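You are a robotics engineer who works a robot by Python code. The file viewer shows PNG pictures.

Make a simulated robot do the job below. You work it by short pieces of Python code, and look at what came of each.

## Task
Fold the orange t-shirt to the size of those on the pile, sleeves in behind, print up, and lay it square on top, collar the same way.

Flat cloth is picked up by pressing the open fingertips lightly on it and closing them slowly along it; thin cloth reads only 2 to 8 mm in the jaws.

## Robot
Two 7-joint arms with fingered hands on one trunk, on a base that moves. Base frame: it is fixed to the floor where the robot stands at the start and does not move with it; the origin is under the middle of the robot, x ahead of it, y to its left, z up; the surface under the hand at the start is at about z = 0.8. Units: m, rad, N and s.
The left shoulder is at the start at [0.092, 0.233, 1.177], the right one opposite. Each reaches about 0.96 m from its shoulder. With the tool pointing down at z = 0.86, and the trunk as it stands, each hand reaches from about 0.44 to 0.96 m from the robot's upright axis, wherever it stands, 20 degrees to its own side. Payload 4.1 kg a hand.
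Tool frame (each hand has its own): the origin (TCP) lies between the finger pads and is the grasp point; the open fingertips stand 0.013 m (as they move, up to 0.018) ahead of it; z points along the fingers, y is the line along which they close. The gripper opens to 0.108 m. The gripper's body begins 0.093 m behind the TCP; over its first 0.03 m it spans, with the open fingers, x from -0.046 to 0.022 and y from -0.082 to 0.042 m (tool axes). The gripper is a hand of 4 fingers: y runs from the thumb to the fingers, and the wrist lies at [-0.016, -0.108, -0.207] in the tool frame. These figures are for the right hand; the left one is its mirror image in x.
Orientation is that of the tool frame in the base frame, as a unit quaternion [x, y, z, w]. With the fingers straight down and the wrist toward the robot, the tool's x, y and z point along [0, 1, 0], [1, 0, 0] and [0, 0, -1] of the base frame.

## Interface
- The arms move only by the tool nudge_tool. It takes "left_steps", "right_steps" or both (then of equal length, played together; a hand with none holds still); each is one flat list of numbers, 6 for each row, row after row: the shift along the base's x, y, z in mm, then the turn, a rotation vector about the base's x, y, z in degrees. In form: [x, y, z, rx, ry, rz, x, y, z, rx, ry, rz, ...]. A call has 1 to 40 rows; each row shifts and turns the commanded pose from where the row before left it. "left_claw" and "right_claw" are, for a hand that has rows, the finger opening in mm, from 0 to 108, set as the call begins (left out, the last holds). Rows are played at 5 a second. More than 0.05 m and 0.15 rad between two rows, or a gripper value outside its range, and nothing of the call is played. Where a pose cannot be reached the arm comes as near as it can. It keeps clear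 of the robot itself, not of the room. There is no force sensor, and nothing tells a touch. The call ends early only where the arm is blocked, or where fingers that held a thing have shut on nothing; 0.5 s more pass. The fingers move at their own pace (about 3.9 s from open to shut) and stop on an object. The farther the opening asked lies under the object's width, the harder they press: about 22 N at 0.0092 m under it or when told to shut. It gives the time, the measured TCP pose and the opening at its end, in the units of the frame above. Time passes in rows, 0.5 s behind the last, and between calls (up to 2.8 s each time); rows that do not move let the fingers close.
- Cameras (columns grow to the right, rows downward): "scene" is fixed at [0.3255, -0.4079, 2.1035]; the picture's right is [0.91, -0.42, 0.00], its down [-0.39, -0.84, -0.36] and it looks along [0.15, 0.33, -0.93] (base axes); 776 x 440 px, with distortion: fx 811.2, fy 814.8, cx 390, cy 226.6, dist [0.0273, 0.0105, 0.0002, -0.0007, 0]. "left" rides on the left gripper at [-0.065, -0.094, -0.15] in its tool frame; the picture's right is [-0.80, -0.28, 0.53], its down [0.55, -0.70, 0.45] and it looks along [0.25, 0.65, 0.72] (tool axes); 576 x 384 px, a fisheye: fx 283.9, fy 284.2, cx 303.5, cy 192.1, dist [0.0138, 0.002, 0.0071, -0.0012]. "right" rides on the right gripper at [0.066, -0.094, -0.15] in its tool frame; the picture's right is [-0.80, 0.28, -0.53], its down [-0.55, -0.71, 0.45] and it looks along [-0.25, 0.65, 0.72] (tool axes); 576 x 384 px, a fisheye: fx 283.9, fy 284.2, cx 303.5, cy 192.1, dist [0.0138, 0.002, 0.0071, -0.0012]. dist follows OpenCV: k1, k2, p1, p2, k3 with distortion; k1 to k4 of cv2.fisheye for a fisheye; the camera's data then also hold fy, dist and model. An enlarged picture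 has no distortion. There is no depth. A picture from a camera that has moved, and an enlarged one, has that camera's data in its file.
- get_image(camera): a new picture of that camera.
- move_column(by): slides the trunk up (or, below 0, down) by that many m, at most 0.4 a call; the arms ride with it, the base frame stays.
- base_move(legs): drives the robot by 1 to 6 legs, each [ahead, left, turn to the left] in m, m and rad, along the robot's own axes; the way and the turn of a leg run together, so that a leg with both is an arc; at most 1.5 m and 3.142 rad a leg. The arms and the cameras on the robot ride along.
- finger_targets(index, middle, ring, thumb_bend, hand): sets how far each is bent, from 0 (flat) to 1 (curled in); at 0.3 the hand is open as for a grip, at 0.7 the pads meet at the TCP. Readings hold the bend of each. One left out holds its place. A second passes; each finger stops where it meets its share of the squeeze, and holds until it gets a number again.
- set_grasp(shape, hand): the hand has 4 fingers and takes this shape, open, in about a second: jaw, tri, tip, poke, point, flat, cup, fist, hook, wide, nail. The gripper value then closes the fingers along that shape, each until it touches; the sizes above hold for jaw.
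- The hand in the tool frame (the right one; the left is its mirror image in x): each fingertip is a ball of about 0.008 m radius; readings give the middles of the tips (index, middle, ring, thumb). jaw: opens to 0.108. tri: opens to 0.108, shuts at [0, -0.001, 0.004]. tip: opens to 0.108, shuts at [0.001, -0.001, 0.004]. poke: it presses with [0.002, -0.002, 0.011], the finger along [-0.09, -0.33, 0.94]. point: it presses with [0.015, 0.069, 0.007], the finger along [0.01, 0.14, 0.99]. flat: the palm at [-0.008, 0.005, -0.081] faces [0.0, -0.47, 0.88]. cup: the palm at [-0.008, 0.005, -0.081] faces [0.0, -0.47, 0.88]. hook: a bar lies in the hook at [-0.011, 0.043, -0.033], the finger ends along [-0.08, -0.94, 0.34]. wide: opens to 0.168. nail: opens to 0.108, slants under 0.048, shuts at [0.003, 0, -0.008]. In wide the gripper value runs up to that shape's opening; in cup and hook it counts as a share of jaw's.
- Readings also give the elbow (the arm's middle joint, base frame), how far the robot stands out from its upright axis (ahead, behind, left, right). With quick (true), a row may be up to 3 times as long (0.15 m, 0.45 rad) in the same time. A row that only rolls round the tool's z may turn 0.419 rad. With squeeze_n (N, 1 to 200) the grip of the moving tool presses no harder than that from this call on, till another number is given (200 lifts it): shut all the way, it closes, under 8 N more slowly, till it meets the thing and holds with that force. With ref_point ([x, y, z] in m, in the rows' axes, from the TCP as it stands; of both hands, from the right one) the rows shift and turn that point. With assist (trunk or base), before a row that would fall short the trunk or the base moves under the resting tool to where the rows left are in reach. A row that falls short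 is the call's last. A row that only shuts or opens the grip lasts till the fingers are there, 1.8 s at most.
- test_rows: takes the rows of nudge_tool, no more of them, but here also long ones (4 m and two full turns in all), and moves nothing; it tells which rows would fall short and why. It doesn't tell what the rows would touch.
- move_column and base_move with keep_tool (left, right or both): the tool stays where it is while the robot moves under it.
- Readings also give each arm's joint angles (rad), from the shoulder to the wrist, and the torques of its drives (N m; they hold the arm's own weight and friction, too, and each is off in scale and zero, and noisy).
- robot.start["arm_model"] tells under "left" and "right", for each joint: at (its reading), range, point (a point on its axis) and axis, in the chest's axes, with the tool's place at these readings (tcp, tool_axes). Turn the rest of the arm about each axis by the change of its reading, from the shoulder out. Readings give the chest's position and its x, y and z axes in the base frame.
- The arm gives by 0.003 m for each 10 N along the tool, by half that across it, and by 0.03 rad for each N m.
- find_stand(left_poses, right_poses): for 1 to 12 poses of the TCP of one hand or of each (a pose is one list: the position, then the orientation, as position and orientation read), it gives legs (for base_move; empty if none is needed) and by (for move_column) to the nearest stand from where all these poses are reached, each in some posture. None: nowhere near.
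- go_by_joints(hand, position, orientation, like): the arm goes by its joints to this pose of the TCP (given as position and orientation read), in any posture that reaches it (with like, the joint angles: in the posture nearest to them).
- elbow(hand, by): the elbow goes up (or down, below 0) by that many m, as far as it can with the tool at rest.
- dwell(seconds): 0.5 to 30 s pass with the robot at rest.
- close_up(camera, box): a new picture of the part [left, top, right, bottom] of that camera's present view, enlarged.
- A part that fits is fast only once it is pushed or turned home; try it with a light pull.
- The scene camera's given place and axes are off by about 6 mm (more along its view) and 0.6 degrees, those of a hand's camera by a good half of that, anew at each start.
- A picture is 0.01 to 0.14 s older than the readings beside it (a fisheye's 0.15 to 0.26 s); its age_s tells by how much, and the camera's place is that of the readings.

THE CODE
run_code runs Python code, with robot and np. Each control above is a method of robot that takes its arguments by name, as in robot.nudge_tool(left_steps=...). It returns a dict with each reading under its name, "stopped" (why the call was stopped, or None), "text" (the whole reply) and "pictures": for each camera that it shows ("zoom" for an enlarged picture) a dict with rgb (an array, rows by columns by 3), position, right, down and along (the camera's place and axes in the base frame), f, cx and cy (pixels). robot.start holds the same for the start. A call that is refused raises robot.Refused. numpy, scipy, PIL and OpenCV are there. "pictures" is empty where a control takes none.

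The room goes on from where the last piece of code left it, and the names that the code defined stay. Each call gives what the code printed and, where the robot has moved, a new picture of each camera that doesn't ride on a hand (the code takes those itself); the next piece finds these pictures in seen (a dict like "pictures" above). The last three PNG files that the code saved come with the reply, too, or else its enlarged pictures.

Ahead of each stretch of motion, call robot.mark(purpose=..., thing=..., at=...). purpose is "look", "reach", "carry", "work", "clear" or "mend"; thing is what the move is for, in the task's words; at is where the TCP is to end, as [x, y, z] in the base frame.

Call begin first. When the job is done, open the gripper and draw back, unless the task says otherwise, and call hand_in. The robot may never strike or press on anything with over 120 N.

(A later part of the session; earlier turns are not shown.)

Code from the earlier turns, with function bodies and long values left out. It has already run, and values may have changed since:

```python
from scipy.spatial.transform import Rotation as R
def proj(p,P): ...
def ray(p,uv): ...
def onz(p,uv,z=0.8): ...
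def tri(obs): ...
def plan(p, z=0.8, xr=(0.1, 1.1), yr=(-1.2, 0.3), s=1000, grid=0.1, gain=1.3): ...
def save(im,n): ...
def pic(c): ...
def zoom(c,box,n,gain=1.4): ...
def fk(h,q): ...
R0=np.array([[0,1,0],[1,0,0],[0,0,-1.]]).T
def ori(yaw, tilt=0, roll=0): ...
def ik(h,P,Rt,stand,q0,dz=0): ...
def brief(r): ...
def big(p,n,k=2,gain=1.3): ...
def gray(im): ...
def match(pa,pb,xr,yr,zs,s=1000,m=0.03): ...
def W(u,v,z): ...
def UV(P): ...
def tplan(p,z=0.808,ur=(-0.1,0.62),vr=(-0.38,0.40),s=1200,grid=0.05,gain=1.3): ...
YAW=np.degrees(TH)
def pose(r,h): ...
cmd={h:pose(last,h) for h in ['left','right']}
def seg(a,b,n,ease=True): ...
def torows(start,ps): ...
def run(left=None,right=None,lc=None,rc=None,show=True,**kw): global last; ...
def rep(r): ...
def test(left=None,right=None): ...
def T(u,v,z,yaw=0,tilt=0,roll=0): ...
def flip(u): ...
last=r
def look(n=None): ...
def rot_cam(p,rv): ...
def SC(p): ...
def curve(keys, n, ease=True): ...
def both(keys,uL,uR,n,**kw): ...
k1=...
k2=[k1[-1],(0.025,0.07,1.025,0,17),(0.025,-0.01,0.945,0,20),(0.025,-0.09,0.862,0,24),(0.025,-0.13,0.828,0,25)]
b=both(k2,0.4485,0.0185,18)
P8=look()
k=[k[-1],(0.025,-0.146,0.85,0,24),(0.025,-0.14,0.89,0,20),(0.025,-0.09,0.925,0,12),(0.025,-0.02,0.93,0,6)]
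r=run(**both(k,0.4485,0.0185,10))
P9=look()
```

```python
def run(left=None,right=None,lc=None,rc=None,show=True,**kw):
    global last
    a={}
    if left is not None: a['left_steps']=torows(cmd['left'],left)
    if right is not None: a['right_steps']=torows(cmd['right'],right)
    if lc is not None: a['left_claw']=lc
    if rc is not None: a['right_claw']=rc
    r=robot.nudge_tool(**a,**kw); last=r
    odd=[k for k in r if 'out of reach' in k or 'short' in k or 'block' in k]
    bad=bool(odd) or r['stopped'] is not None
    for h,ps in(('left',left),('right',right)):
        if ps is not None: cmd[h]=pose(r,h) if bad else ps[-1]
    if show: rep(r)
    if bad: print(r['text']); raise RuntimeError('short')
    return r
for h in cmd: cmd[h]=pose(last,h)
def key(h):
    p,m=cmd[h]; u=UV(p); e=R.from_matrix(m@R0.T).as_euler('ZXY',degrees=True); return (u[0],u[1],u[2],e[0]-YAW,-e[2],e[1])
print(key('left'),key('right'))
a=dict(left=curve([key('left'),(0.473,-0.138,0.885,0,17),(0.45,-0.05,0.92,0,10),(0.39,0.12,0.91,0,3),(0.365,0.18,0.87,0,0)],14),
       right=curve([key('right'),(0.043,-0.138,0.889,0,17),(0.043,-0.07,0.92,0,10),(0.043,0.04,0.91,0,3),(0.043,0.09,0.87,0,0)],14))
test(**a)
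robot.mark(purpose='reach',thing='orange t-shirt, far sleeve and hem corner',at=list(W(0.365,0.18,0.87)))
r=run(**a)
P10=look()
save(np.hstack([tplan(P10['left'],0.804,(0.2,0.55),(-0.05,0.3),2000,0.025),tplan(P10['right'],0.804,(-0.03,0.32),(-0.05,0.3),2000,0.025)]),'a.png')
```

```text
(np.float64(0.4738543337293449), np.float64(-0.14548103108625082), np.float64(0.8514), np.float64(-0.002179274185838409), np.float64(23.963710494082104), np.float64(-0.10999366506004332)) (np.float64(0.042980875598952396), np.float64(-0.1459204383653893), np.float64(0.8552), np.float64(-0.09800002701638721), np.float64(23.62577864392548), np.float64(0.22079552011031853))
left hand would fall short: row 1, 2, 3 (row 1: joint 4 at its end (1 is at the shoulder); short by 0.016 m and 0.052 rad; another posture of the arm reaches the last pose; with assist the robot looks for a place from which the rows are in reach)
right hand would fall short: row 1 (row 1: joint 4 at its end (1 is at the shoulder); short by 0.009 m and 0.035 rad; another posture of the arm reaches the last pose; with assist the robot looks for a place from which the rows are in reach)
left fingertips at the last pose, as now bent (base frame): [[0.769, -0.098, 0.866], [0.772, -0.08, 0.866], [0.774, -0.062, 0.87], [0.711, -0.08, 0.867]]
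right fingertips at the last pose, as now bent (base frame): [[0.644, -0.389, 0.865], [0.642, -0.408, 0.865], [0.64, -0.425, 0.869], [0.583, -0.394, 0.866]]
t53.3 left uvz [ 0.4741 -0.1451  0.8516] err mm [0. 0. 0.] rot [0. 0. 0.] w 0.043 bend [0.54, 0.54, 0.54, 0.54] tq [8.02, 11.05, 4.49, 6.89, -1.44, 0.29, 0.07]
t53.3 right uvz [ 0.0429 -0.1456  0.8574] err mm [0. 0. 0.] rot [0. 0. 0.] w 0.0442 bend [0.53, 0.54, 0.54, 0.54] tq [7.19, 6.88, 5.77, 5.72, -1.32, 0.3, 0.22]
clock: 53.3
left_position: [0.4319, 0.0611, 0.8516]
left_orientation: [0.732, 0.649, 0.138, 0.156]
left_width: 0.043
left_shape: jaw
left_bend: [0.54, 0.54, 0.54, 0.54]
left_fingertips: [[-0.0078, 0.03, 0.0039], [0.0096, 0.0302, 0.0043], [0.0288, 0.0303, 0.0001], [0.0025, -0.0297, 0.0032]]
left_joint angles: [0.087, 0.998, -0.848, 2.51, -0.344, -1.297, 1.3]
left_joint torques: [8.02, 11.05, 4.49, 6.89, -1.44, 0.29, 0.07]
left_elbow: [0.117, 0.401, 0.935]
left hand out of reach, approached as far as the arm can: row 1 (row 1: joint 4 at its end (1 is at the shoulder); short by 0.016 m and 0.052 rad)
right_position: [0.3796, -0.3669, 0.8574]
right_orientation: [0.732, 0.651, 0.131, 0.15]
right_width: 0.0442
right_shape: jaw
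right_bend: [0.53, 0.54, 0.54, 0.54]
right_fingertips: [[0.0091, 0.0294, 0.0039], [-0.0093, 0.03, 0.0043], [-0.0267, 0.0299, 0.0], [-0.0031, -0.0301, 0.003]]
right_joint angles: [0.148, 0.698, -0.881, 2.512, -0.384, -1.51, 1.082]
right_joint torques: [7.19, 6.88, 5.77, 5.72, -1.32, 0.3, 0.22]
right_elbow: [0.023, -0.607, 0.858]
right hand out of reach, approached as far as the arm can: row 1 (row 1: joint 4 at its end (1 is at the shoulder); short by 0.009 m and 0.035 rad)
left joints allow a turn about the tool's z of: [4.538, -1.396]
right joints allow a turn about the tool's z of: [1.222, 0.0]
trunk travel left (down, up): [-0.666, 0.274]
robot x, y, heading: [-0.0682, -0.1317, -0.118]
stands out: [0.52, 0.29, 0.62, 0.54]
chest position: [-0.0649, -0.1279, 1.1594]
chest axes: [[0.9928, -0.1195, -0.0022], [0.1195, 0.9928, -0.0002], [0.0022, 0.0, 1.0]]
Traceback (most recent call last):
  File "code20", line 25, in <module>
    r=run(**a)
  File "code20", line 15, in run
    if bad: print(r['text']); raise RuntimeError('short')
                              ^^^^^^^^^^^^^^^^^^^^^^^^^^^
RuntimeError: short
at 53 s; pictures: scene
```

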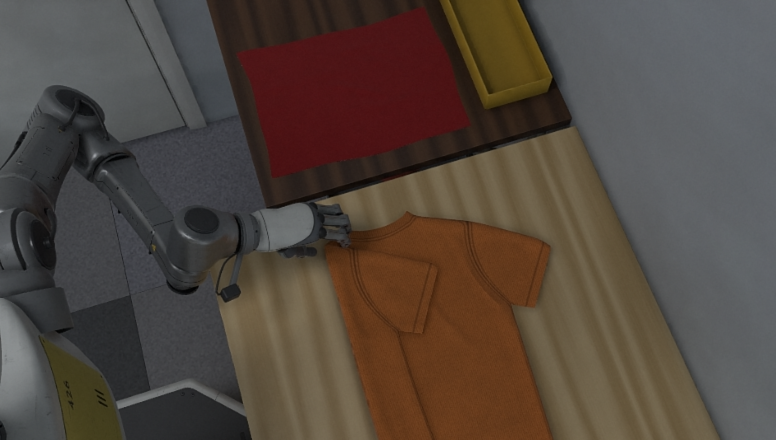

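```python
def ok(left=None,right=None,verbose=False):
    a={}
    if left is not None: a['left_steps']=torows(cmd['left'],left)
    if right is not None: a['right_steps']=torows(cmd['right'],right)
    t=robot.test_rows(**a)['text']; g='every row is in reach' in t and 'would fall short' not in t
    if verbose or not g: print(t)
    return g
def go(left=None,right=None,**kw):
    if not ok(left,right): raise RuntimeError('not run')
    return run(left,right,**kw)
def sync():
    for h in cmd: cmd[h]=pose(last,h)
robot.mark(purpose='reach',thing='orange t-shirt, far sleeve and hem corner',at=list(W(0.365,0.18,0.87)))
last=robot.move_column(by=0.06); sync(); rep(last)
a=dict(left=curve([key('left'),(0.45,-0.05,0.92,0,15),(0.39,0.12,0.905,0,3),(0.365,0.18,0.87,0,0)],12),
       right=curve([key('right'),(0.043,-0.07,0.92,0,15),(0.043,0.04,0.905,0,3),(0.043,0.09,0.87,0,0)],12))
r=go(**a)
P10=look()
save(np.hstack([tplan(P10['left'],0.804,(0.2,0.55),(-0.05,0.3),2000,0.025),tplan(P10['right'],0.804,(-0.03,0.32),(-0.05,0.3),2000,0.025)]),'a.png')
```

```text
t54.5 left uvz [ 0.474  -0.1465  0.9111] err mm [0. 0. 0.] rot [0. 0. 0.] w 0.043 bend [0.54, 0.54, 0.54, 0.54] tq [7.27, 12.28, 5.02, 6.62, -1.32, 0.34, 0.07]
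t54.5 right uvz [ 0.043  -0.1462  0.9171] err mm [0. 0. 0.] rot [0. 0. 0.] w 0.0442 bend [0.53, 0.54, 0.54, 0.54] tq [7.84, 7.23, 6.09, 5.95, -1.28, 0.23, 0.19]
t57.9 left uvz [0.3645 0.1812 0.8695] err mm [ 1.2 -0.6 -0.5] rot [-0.2  0.  -0.2] w 0.043 bend [0.54, 0.54, 0.54, 0.54] tq [23.74, 7.77, 6.62, 3.76, -1.39, 0.63, 0.07]
t57.9 right uvz [0.0427 0.0908 0.8704] err mm [ 0.8 -0.4  0.4] rot [ 0.2 -0.2 -0.1] w 0.0442 bend [0.53, 0.54, 0.54, 0.54] tq [19.48, 8.01, 9.47, 4.65, -1.27, 0.28, 0.17]
at 58 s; pictures: scene, r.png, l.png, a.png
```

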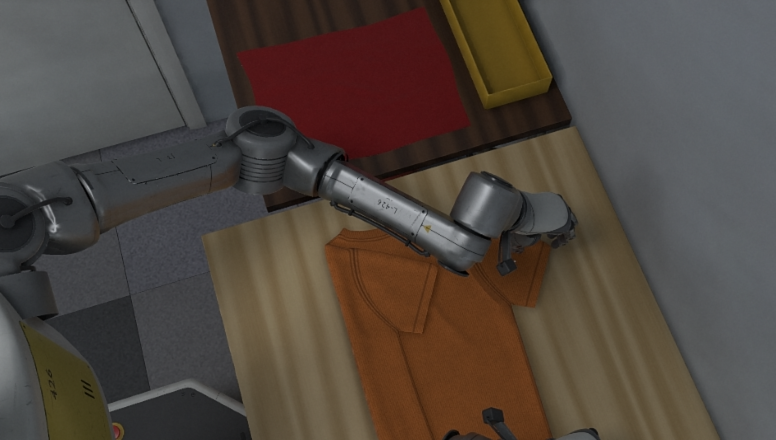

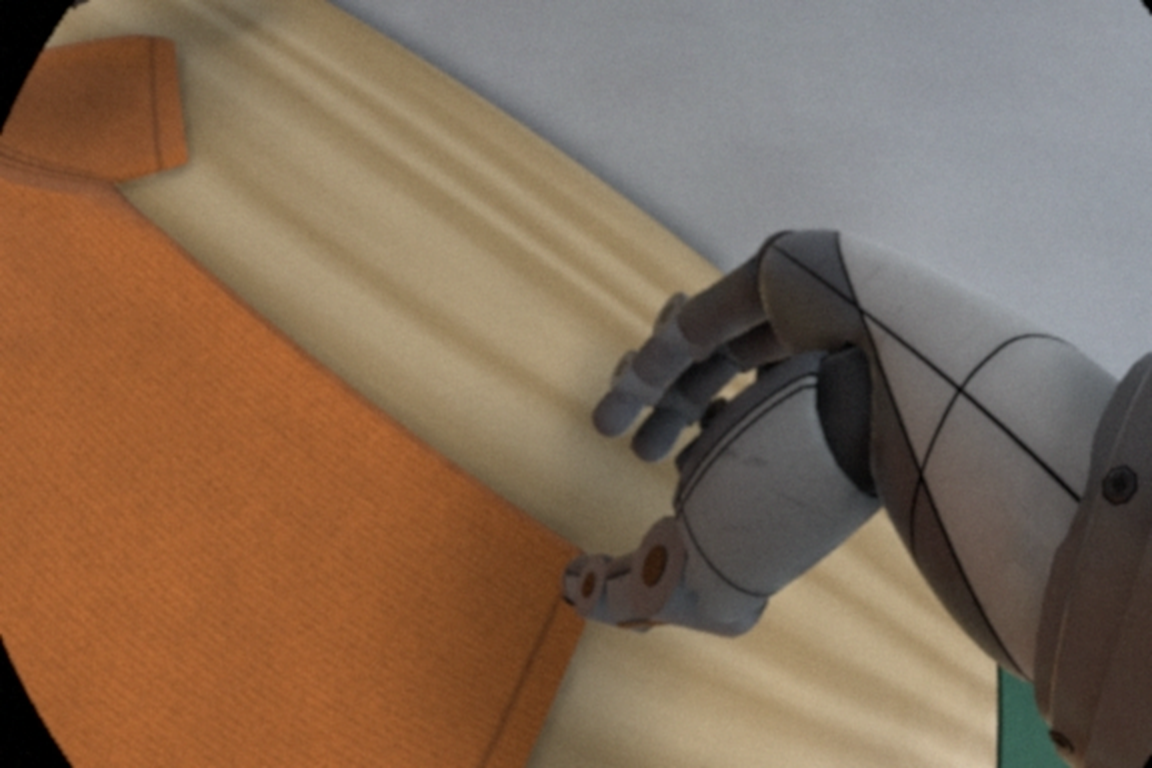

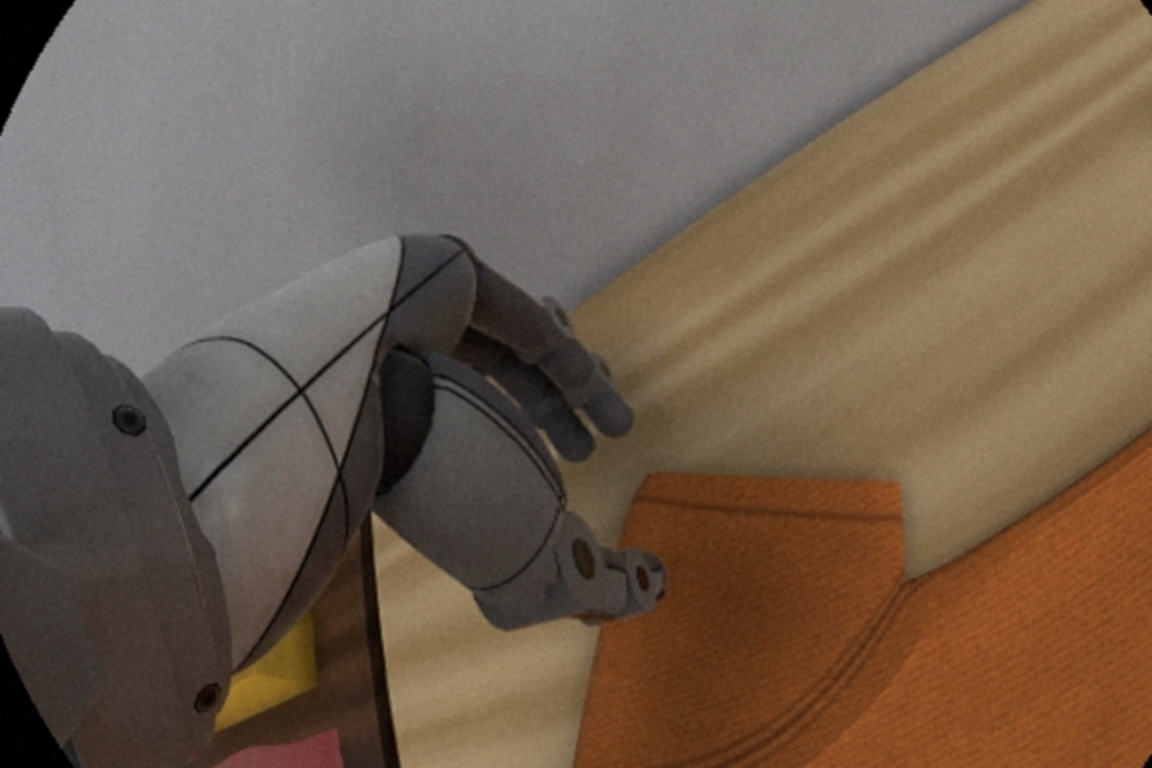

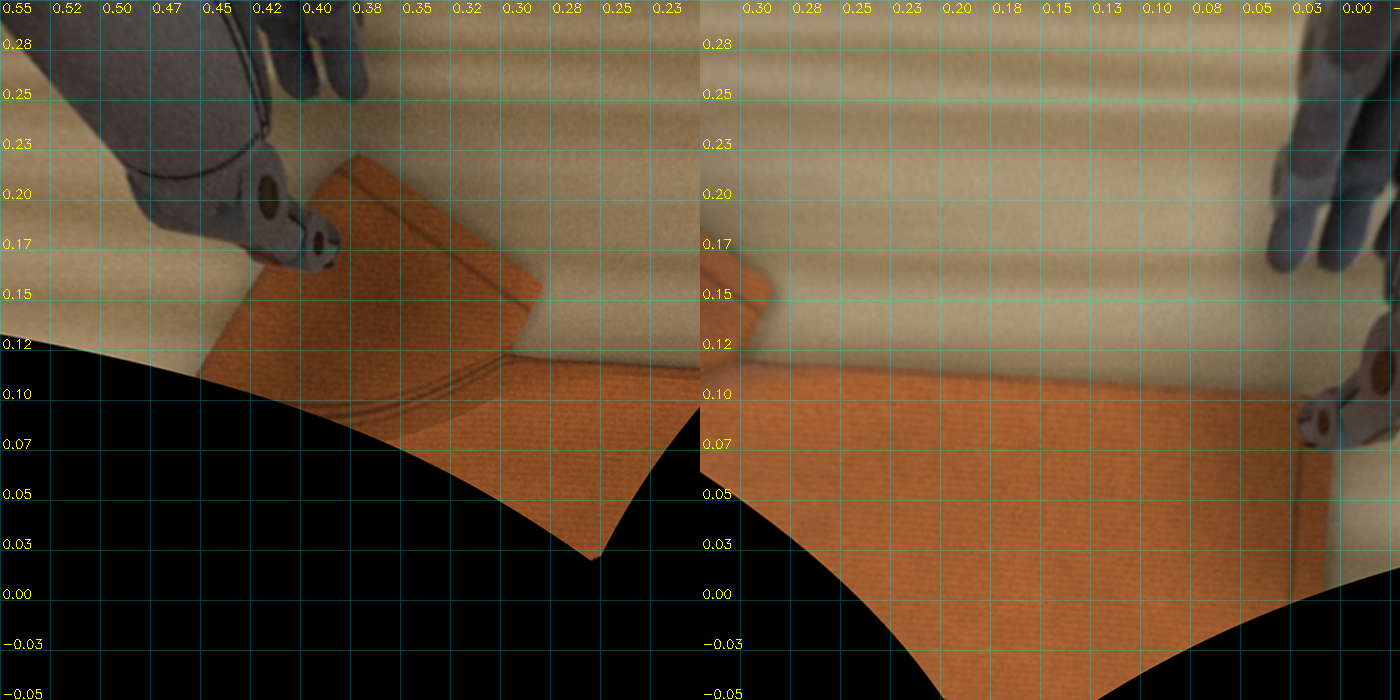

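```python
z=zoom('right',[215,220,335,340],'z1.png',1.3)
z=zoom('scene',[490,290,590,440],'z2.png',1.6)
z=zoom('scene',[310,200,450,320],'z3.png',1.6)
```

```text
at 58 s; pictures: z1.png, z2.png, z3.png
```

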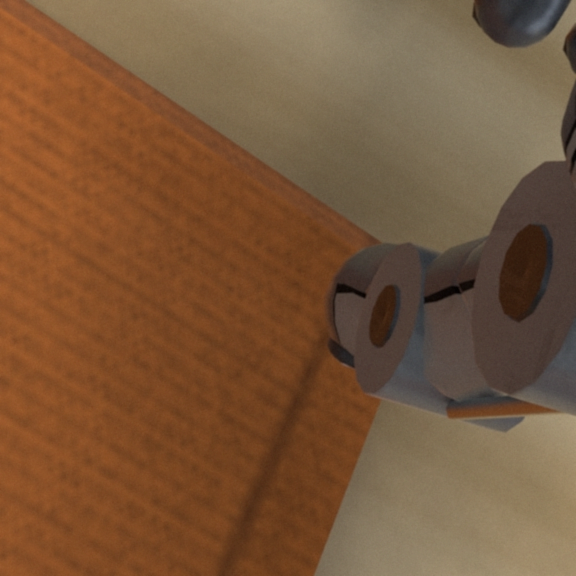

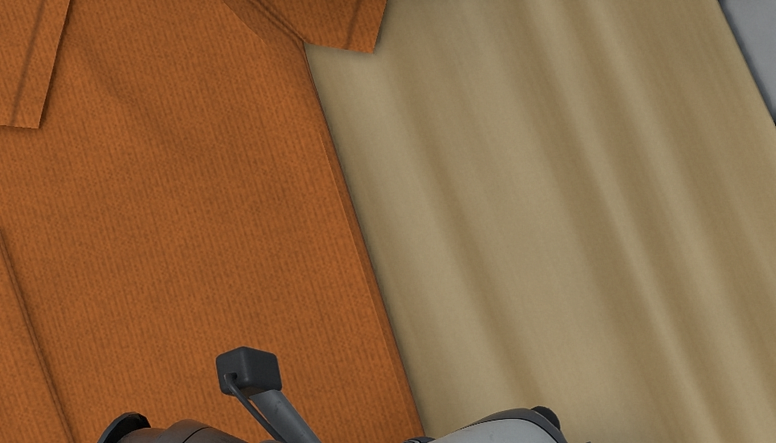

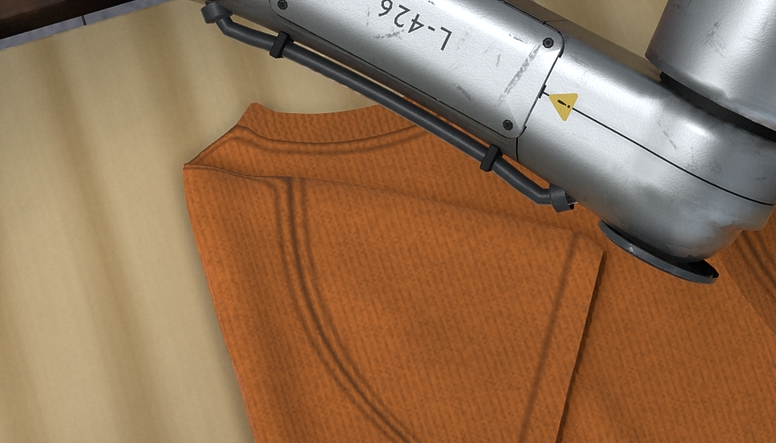

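```python
robot.mark(purpose='reach',thing='orange t-shirt, far sleeve and hem corner',at=list(W(0.365,0.177,0.813)))
r=go(left=curve([key('left'),(0.365,0.177,0.825,0,1.0),(0.365,0.177,0.8125,0,1.0)],7),right=curve([key('right'),(0.028,0.077,0.825,0,1.0),(0.028,0.077,0.8125,0,1.0)],7),lc=40,rc=35)
print(r['left_fingertips'],r['right_fingertips'])
P11=look()
```

```text
t59.7 left uvz [0.3645 0.1781 0.8144] err mm [ 1.  -0.6  1.9] rot [ 0.2  0.  -0.2] w 0.0403 bend [0.55, 0.55, 0.55, 0.55] tq [21.02, 6.22, 4.66, 2.11, -0.74, 0.33, 0.04]
t59.7 right uvz [0.0272 0.0773 0.8147] err mm [ 0.2 -0.8  2.2] rot [-0.1  0.   0. ] w 0.036 bend [0.57, 0.57, 0.57, 0.56] tq [17.52, 7.08, 8.31, 4.1, -0.77, 0.19, 0.14]
[[-0.0069, 0.0273, 0.0039], [0.0103, 0.0277, 0.0036], [0.0271, 0.0274, 0.0005], [0.002, -0.0279, 0.0034]] [[0.0084, 0.0251, 0.0041], [-0.0094, 0.0252, 0.0038], [-0.0269, 0.0261, -0.0003], [-0.0018, -0.026, 0.0033]]
at 60 s; pictures: scene, r.png, l.png
```

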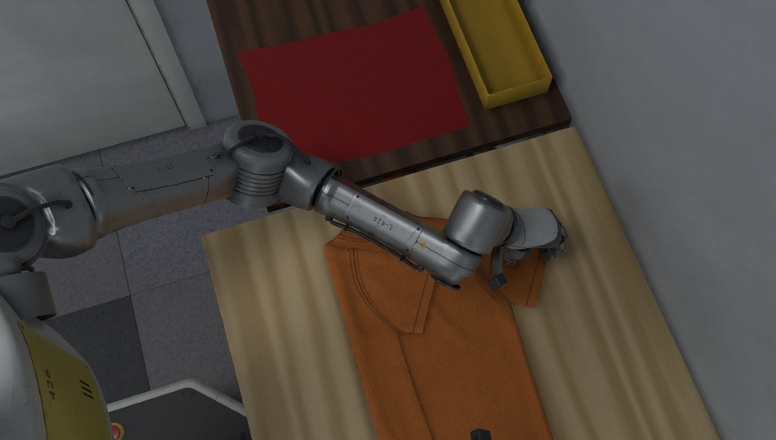

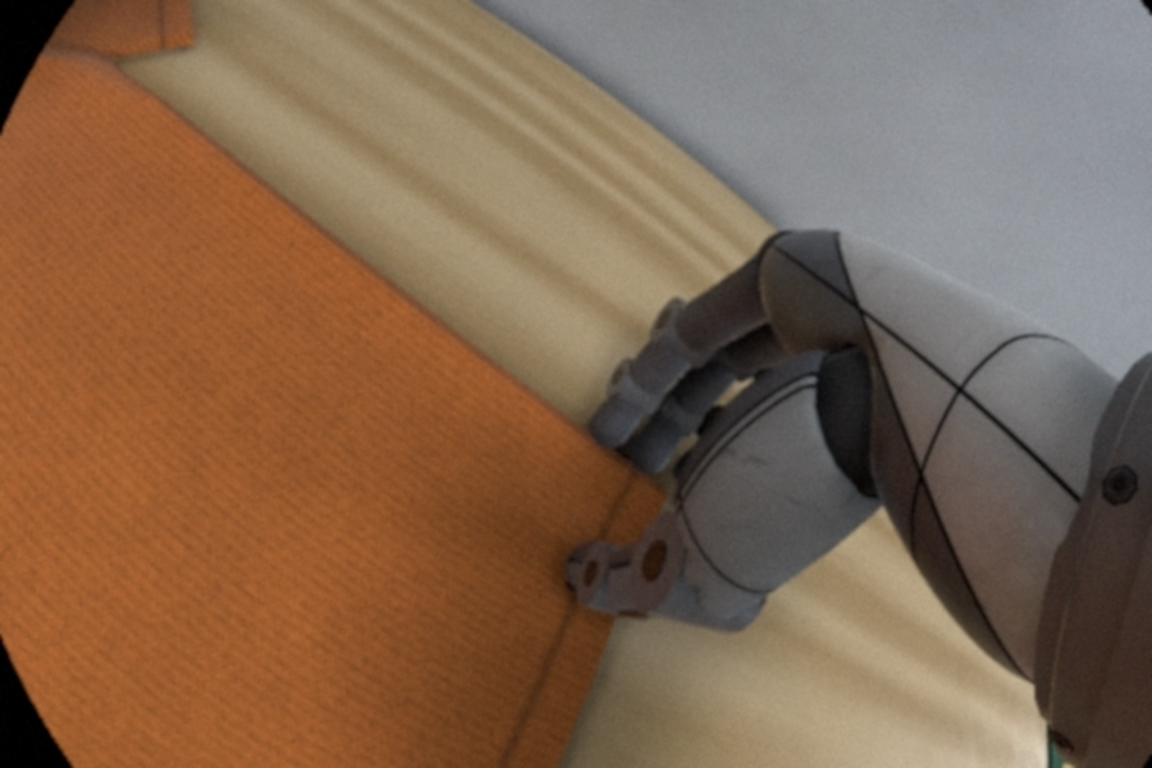

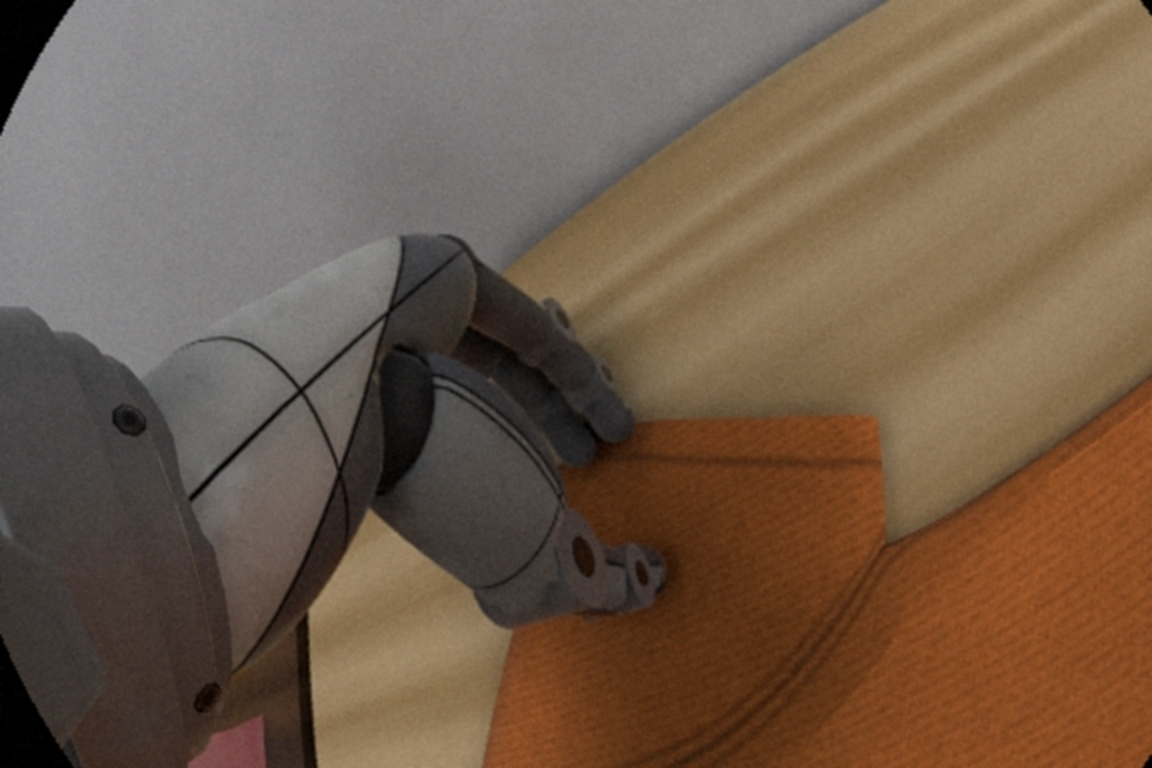

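```python
robot.mark(purpose='work',thing='orange t-shirt, pinch the far sleeve and hem corner',at=list(W(0.365,0.17,0.812)))
r=go(left=seg(cmd['left'],T(0.365,0.170,0.8115,0,1.0),9,False),right=seg(cmd['right'],T(0.028,0.071,0.8115,0,1.0),9,False),lc=0,rc=0)
print(r['left_fingertips'],r['right_fingertips'])
P12=look()
save(tplan(SC(P12['scene']),0.806,(0.05,0.6),(-0.25,0.3),1400,0.025),'a.png')
```

```text
t64.0 left uvz [0.3648 0.1722 0.8147] err mm [ 2.2 -0.4  3.2] rot [ 0.2  0.  -0.2] w 0.0 bend [0.69, 0.71, 0.72, 0.7] tq [18.05, 6.89, 4.03, 2.07, -0.27, -0.17, 0.07]
t64.0 right uvz [0.0279 0.0713 0.8148] err mm [ 0.3 -0.2  3.3] rot [-0.  -0.1  0. ] w 0.0 bend [0.68, 0.71, 0.72, 0.71] tq [14.73, 7.82, 7.35, 3.56, -0.52, -0.19, 0.09]
[[-0.0111, 0.0021, 0.004], [0.0095, 0.0034, 0.005], [0.0269, -0.0001, 0.0011], [-0.0011, -0.0091, 0.0037]] [[0.0076, 0.007, 0.0052], [-0.0124, 0.0028, 0.0052], [-0.0264, 0.0013, -0.0004], [0.0011, -0.007, 0.0037]]
at 64 s; pictures: scene, r.png, l.png, a.png
```

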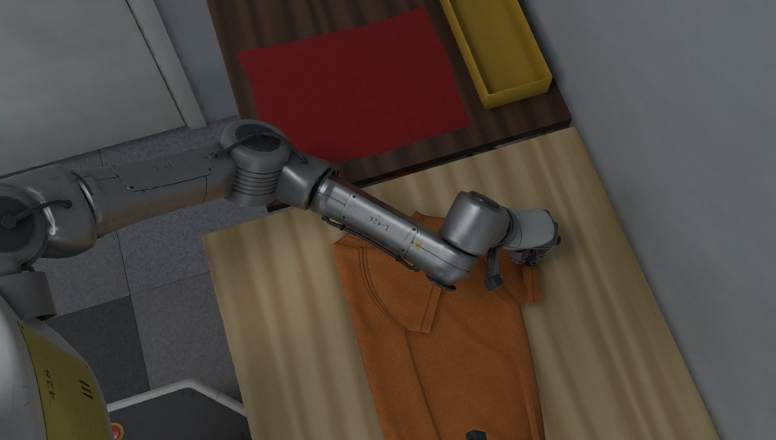

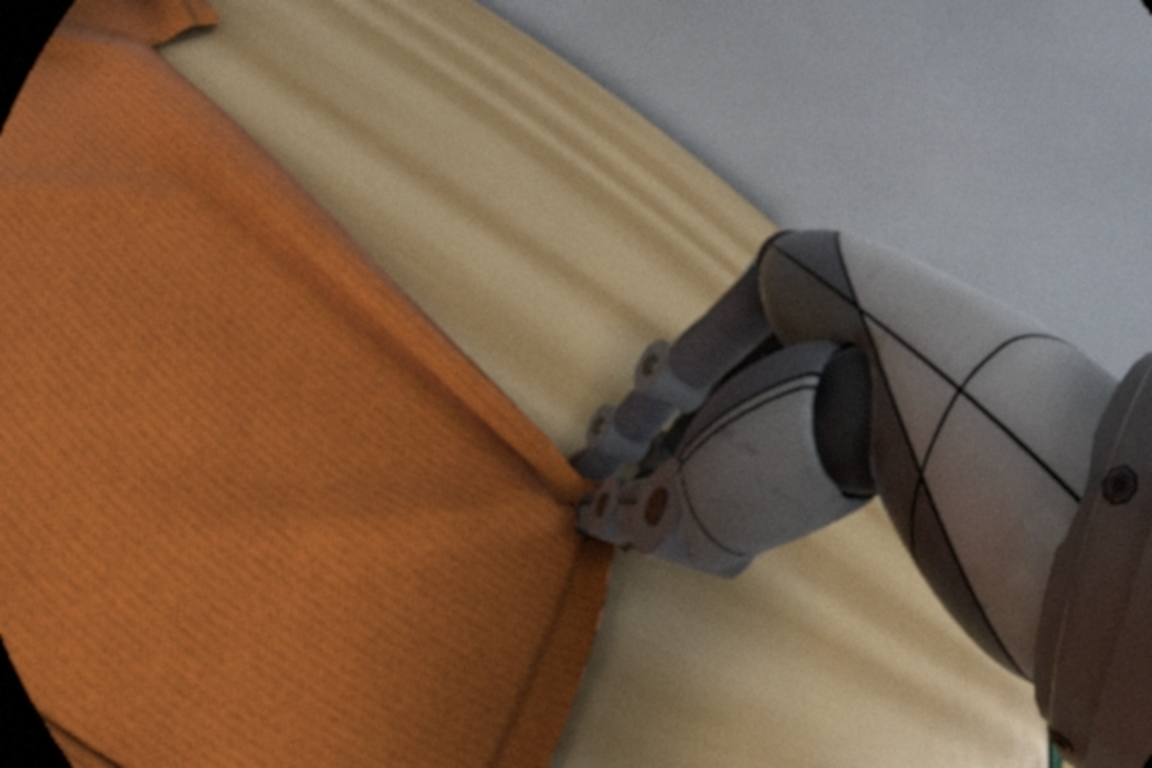

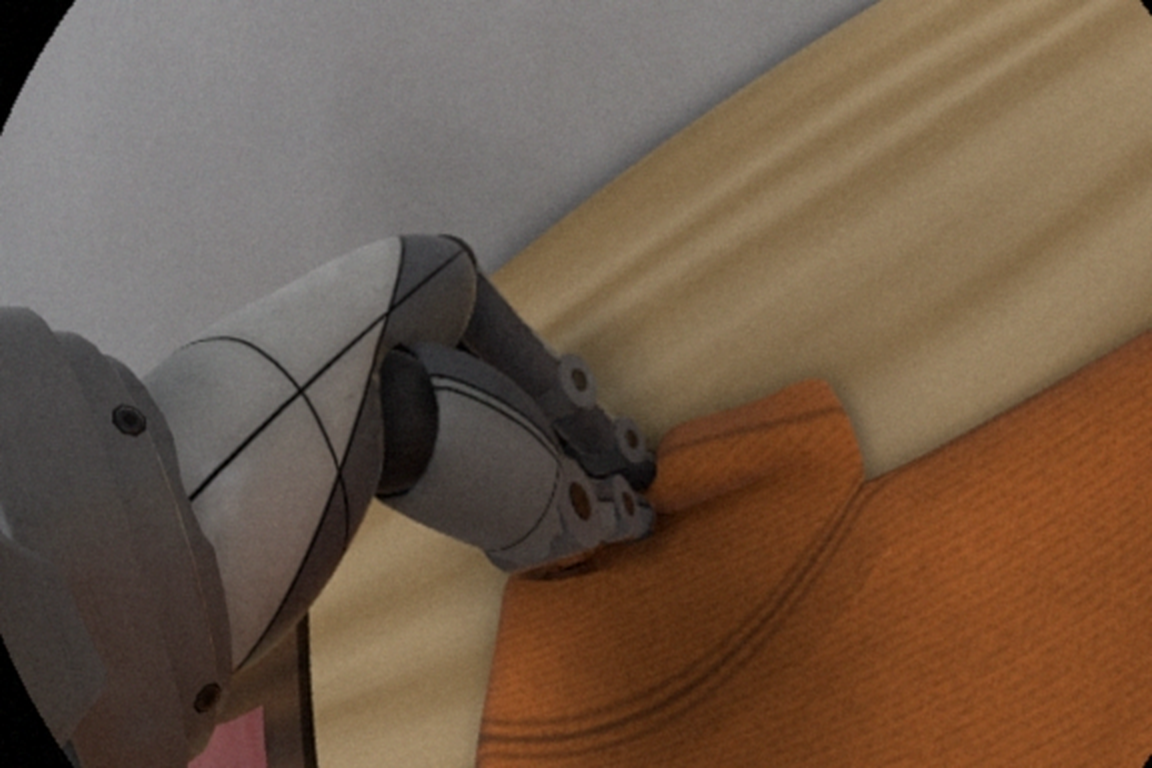

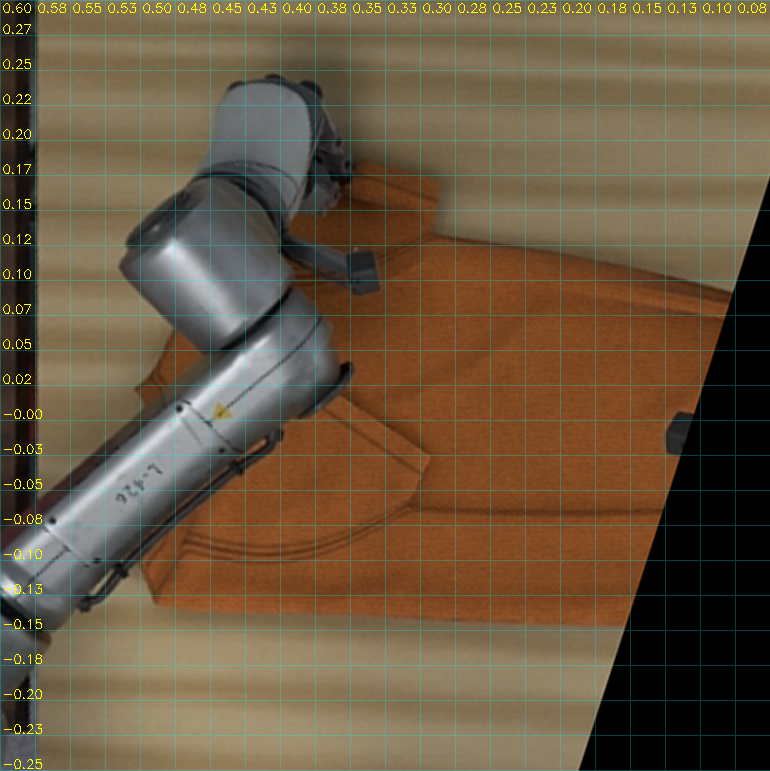

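```python
robot.mark(purpose='work',thing='orange t-shirt, fold the second side and sleeve in',at=list(W(0.376,-0.05,0.832)))
r=go(left=curve([key('left'),(0.368,0.14,0.865,0,4),(0.371,0.06,0.897,0,12),(0.374,-0.01,0.868,0,20),(0.376,-0.048,0.833,0,25)],18),
     right=curve([key('right'),(0.028,0.063,0.832,0,4),(0.029,0.045,0.843,0,12),(0.030,0.027,0.839,0,20),(0.030,0.013,0.829,0,25)],18))
print(r['left_fingertips'],r['right_fingertips'])
P13=look()
save(tplan(SC(P13['scene']),0.81,(0.05,0.6),(-0.25,0.3),1400,0.025),'a.png')
```

```text
t68.2 left uvz [ 0.3758 -0.0477  0.833 ] err mm [ 0.3 -0.2  0. ] rot [-0.2  0.1  0.1] w 0.0 bend [0.69, 0.71, 0.72, 0.7] tq [12.29, 6.56, 5.56, 6.08, -1.18, 0.34, 0.01]
t68.2 right uvz [0.0305 0.0132 0.8301] err mm [0.3 0.5 1.1] rot [ 0.2 -0.1 -0. ] w 0.0 bend [0.69, 0.71, 0.72, 0.71] tq [11.63, 7.61, 7.9, 6.44, -1.14, 0.23, 0.15]
[[-0.0111, 0.0021, 0.004], [0.0095, 0.0034, 0.005], [0.0269, -0.0001, 0.0011], [-0.0011, -0.0091, 0.0037]] [[0.0108, 0.0052, 0.0039], [-0.0116, 0.0044, 0.0052], [-0.0264, 0.0013, -0.0004], [0.0014, -0.0064, 0.003]]
at 69 s; pictures: scene, r.png, l.png, a.png
```

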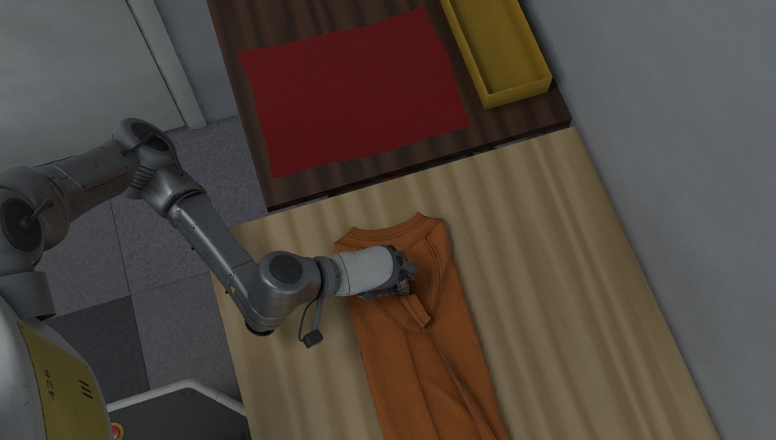

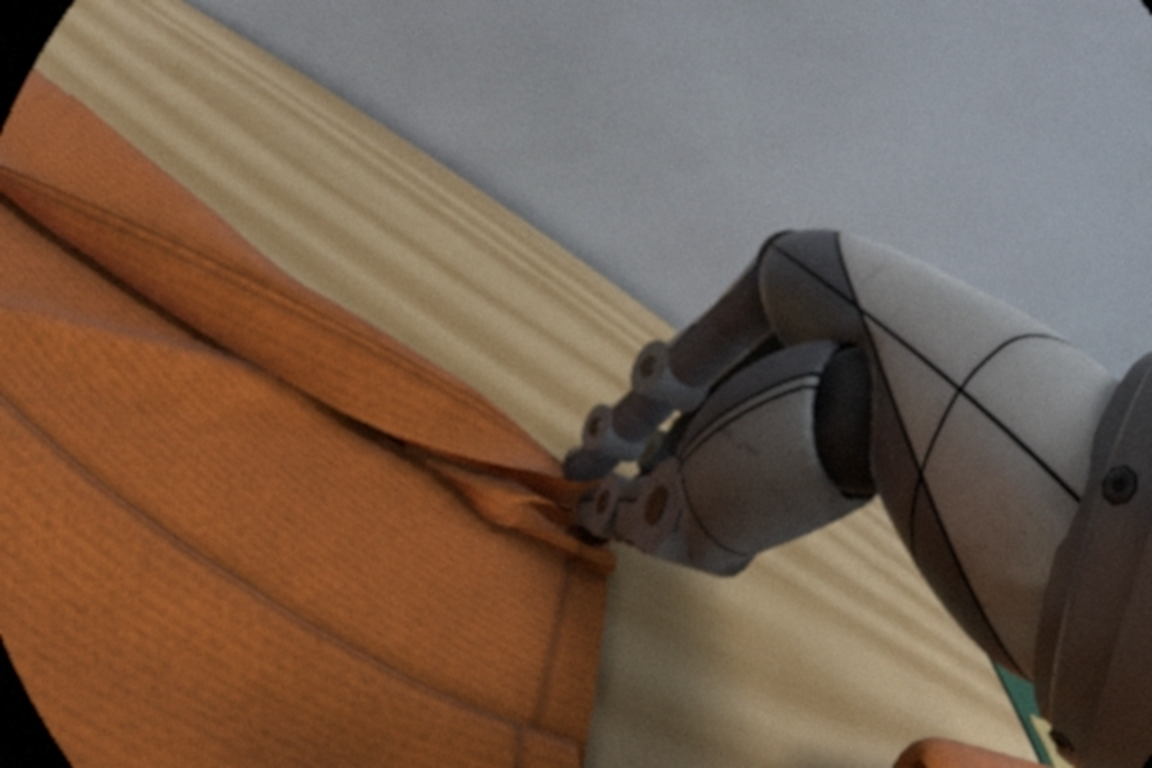

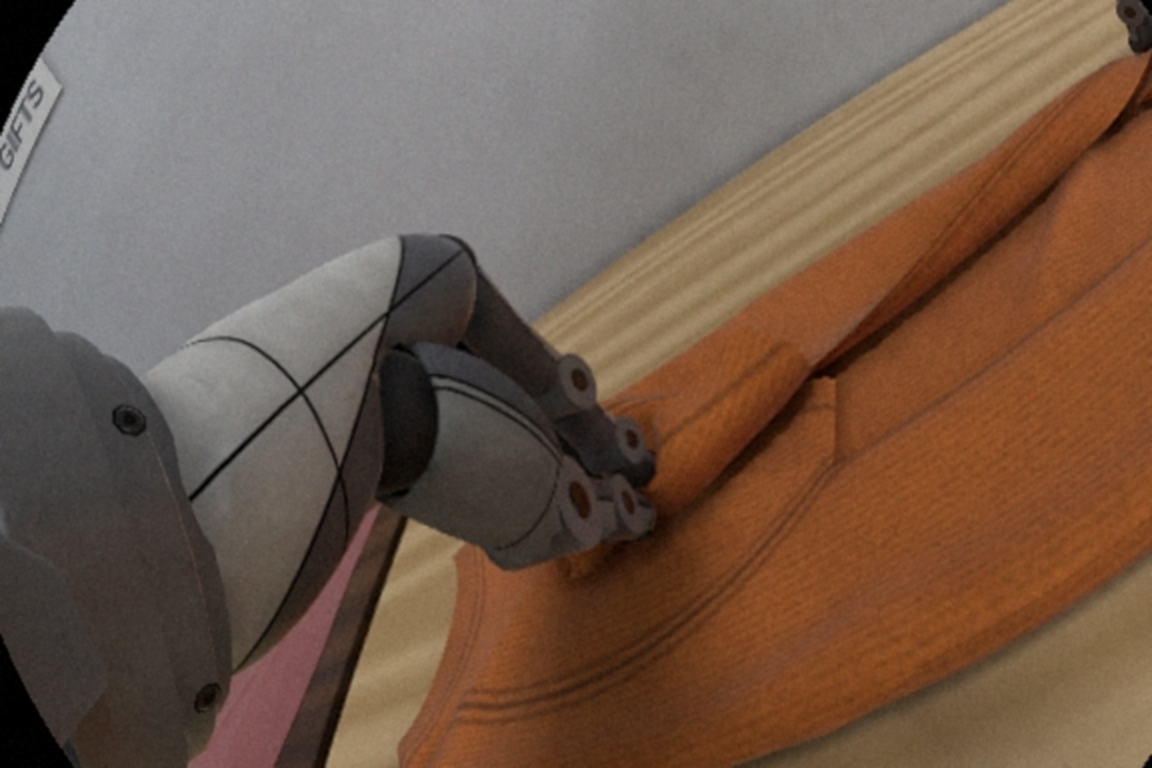

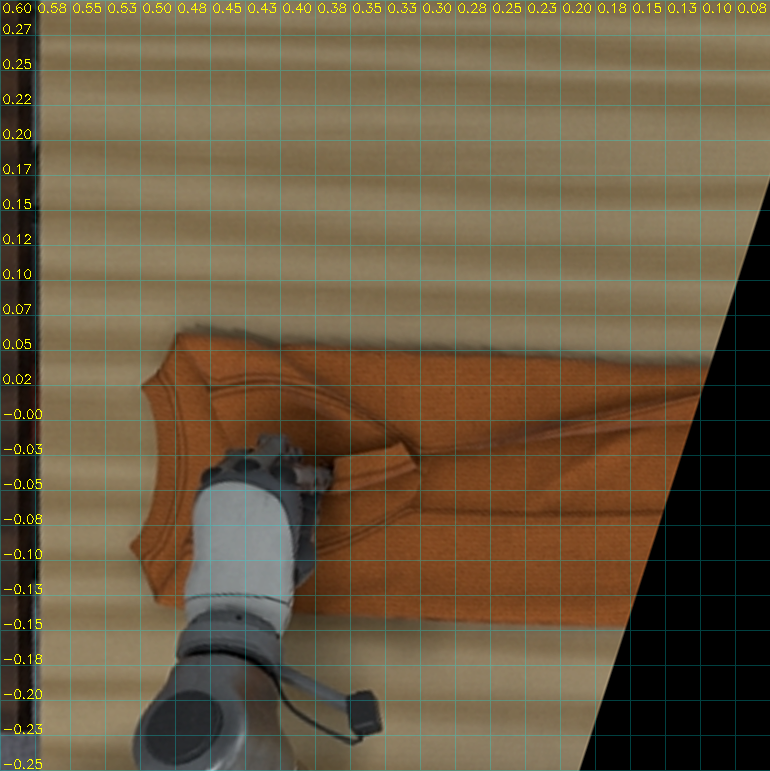

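```python
robot.mark(purpose='clear',thing='orange t-shirt, second side fold',at=list(W(0.376,-0.068,0.836)))
r=go(left=curve([key('left'),(0.377,-0.066,0.836,0,18)],7),right=curve([key('right'),(0.030,-0.005,0.833,0,18)],7),lc=40,rc=40)
P14=look()
save(tplan(SC(P14['scene']),0.81,(0.05,0.6),(-0.25,0.3),1400,0.025),'a.png')
```

```text
t70.5 left uvz [ 0.3769 -0.0651  0.8354] err mm [ 0.9 -0.2 -0.6] rot [ 0.2 -0.2  0. ] w 0.0415 bend [0.55, 0.55, 0.55, 0.53] tq [13.63, 6.61, 6.26, 6.82, -1.42, 0.32, 0.14]
t70.5 right uvz [ 0.0301 -0.005   0.8347] err mm [0.1 0.1 1.7] rot [ 0.3  0.  -0.1] w 0.0398 bend [0.55, 0.55, 0.55, 0.55] tq [12.96, 7.87, 8.01, 6.01, -1.18, 0.27, 0.15]
at 71 s; pictures: scene, r.png, l.png, a.png
```

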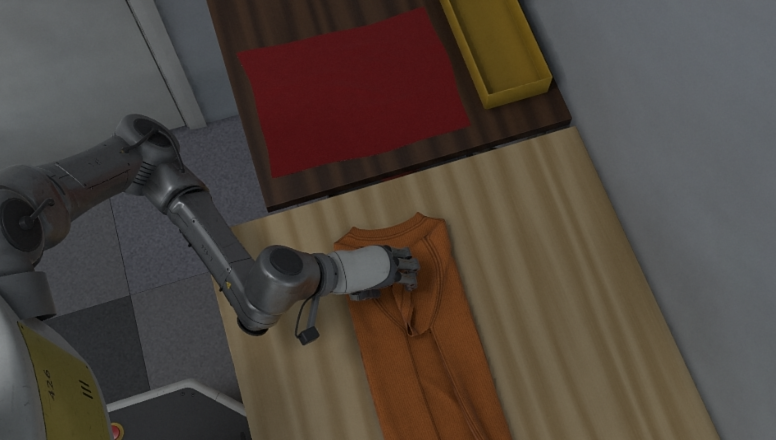

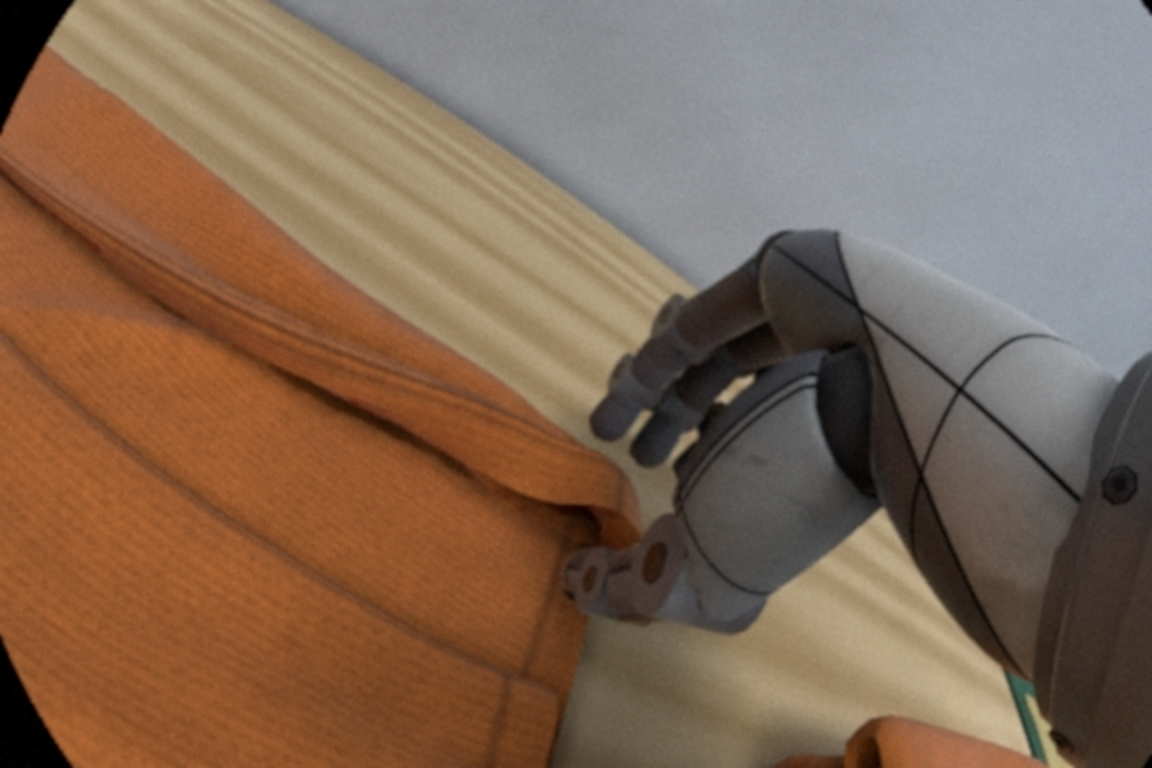

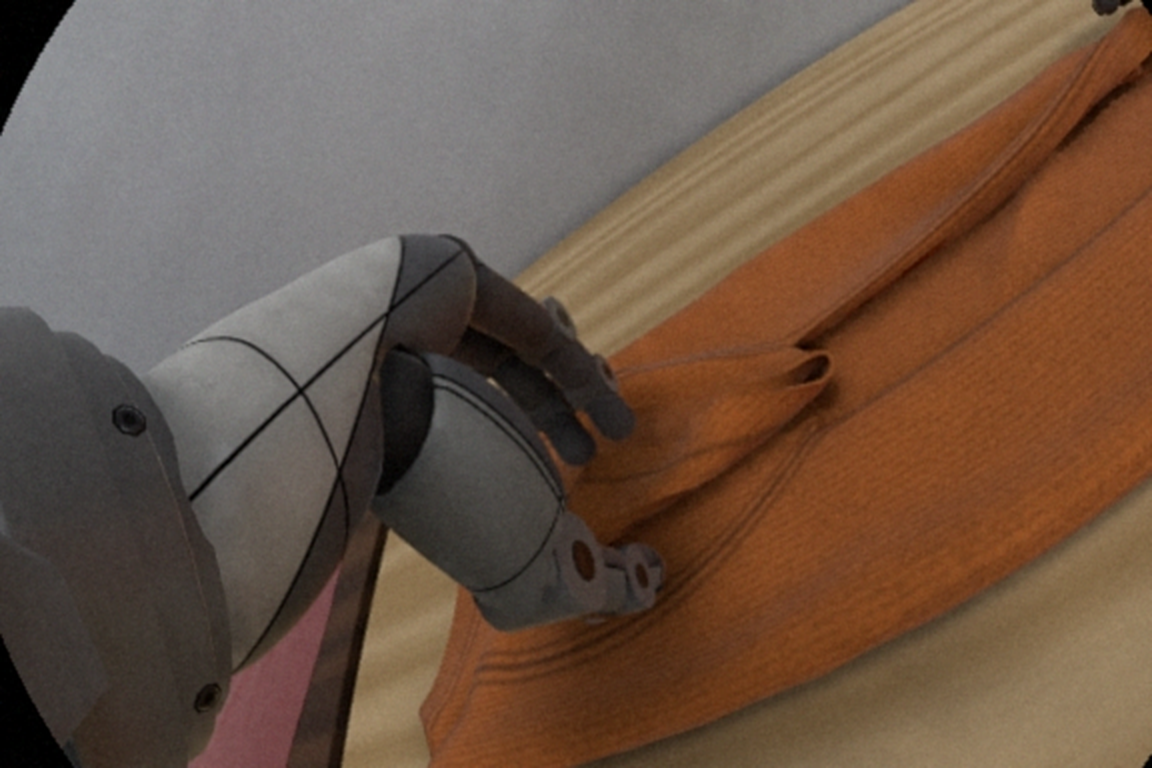

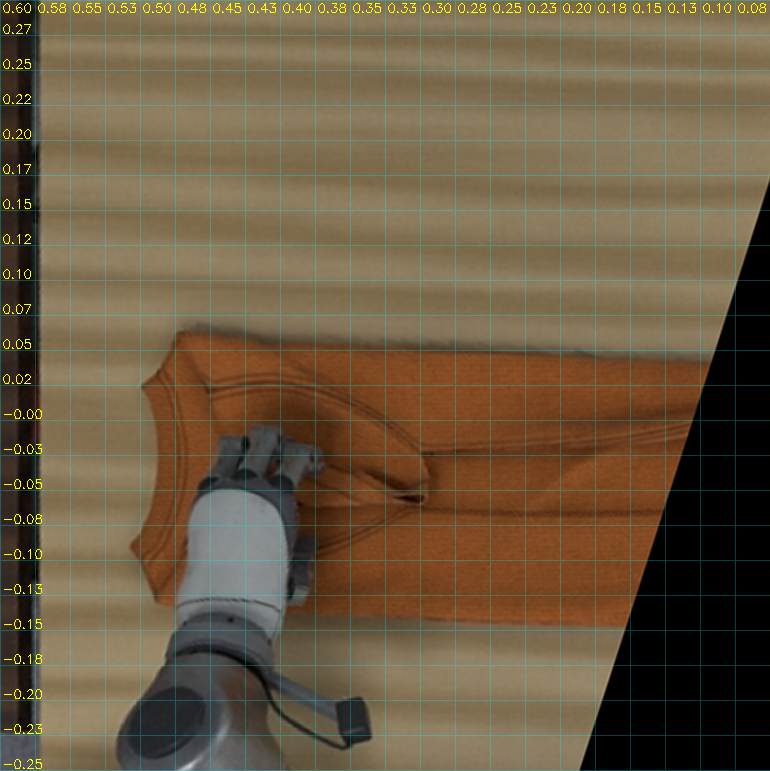

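```python
z=zoom('right',[200,180,340,320],'z1.png',1.4)
z=zoom('left',[280,150,440,310],'z2.png',1.7)
z=zoom('left',[476,0,576,100],'z3.png',1.7)
```

```text
at 71 s; pictures: z1.png, z2.png, z3.png
```

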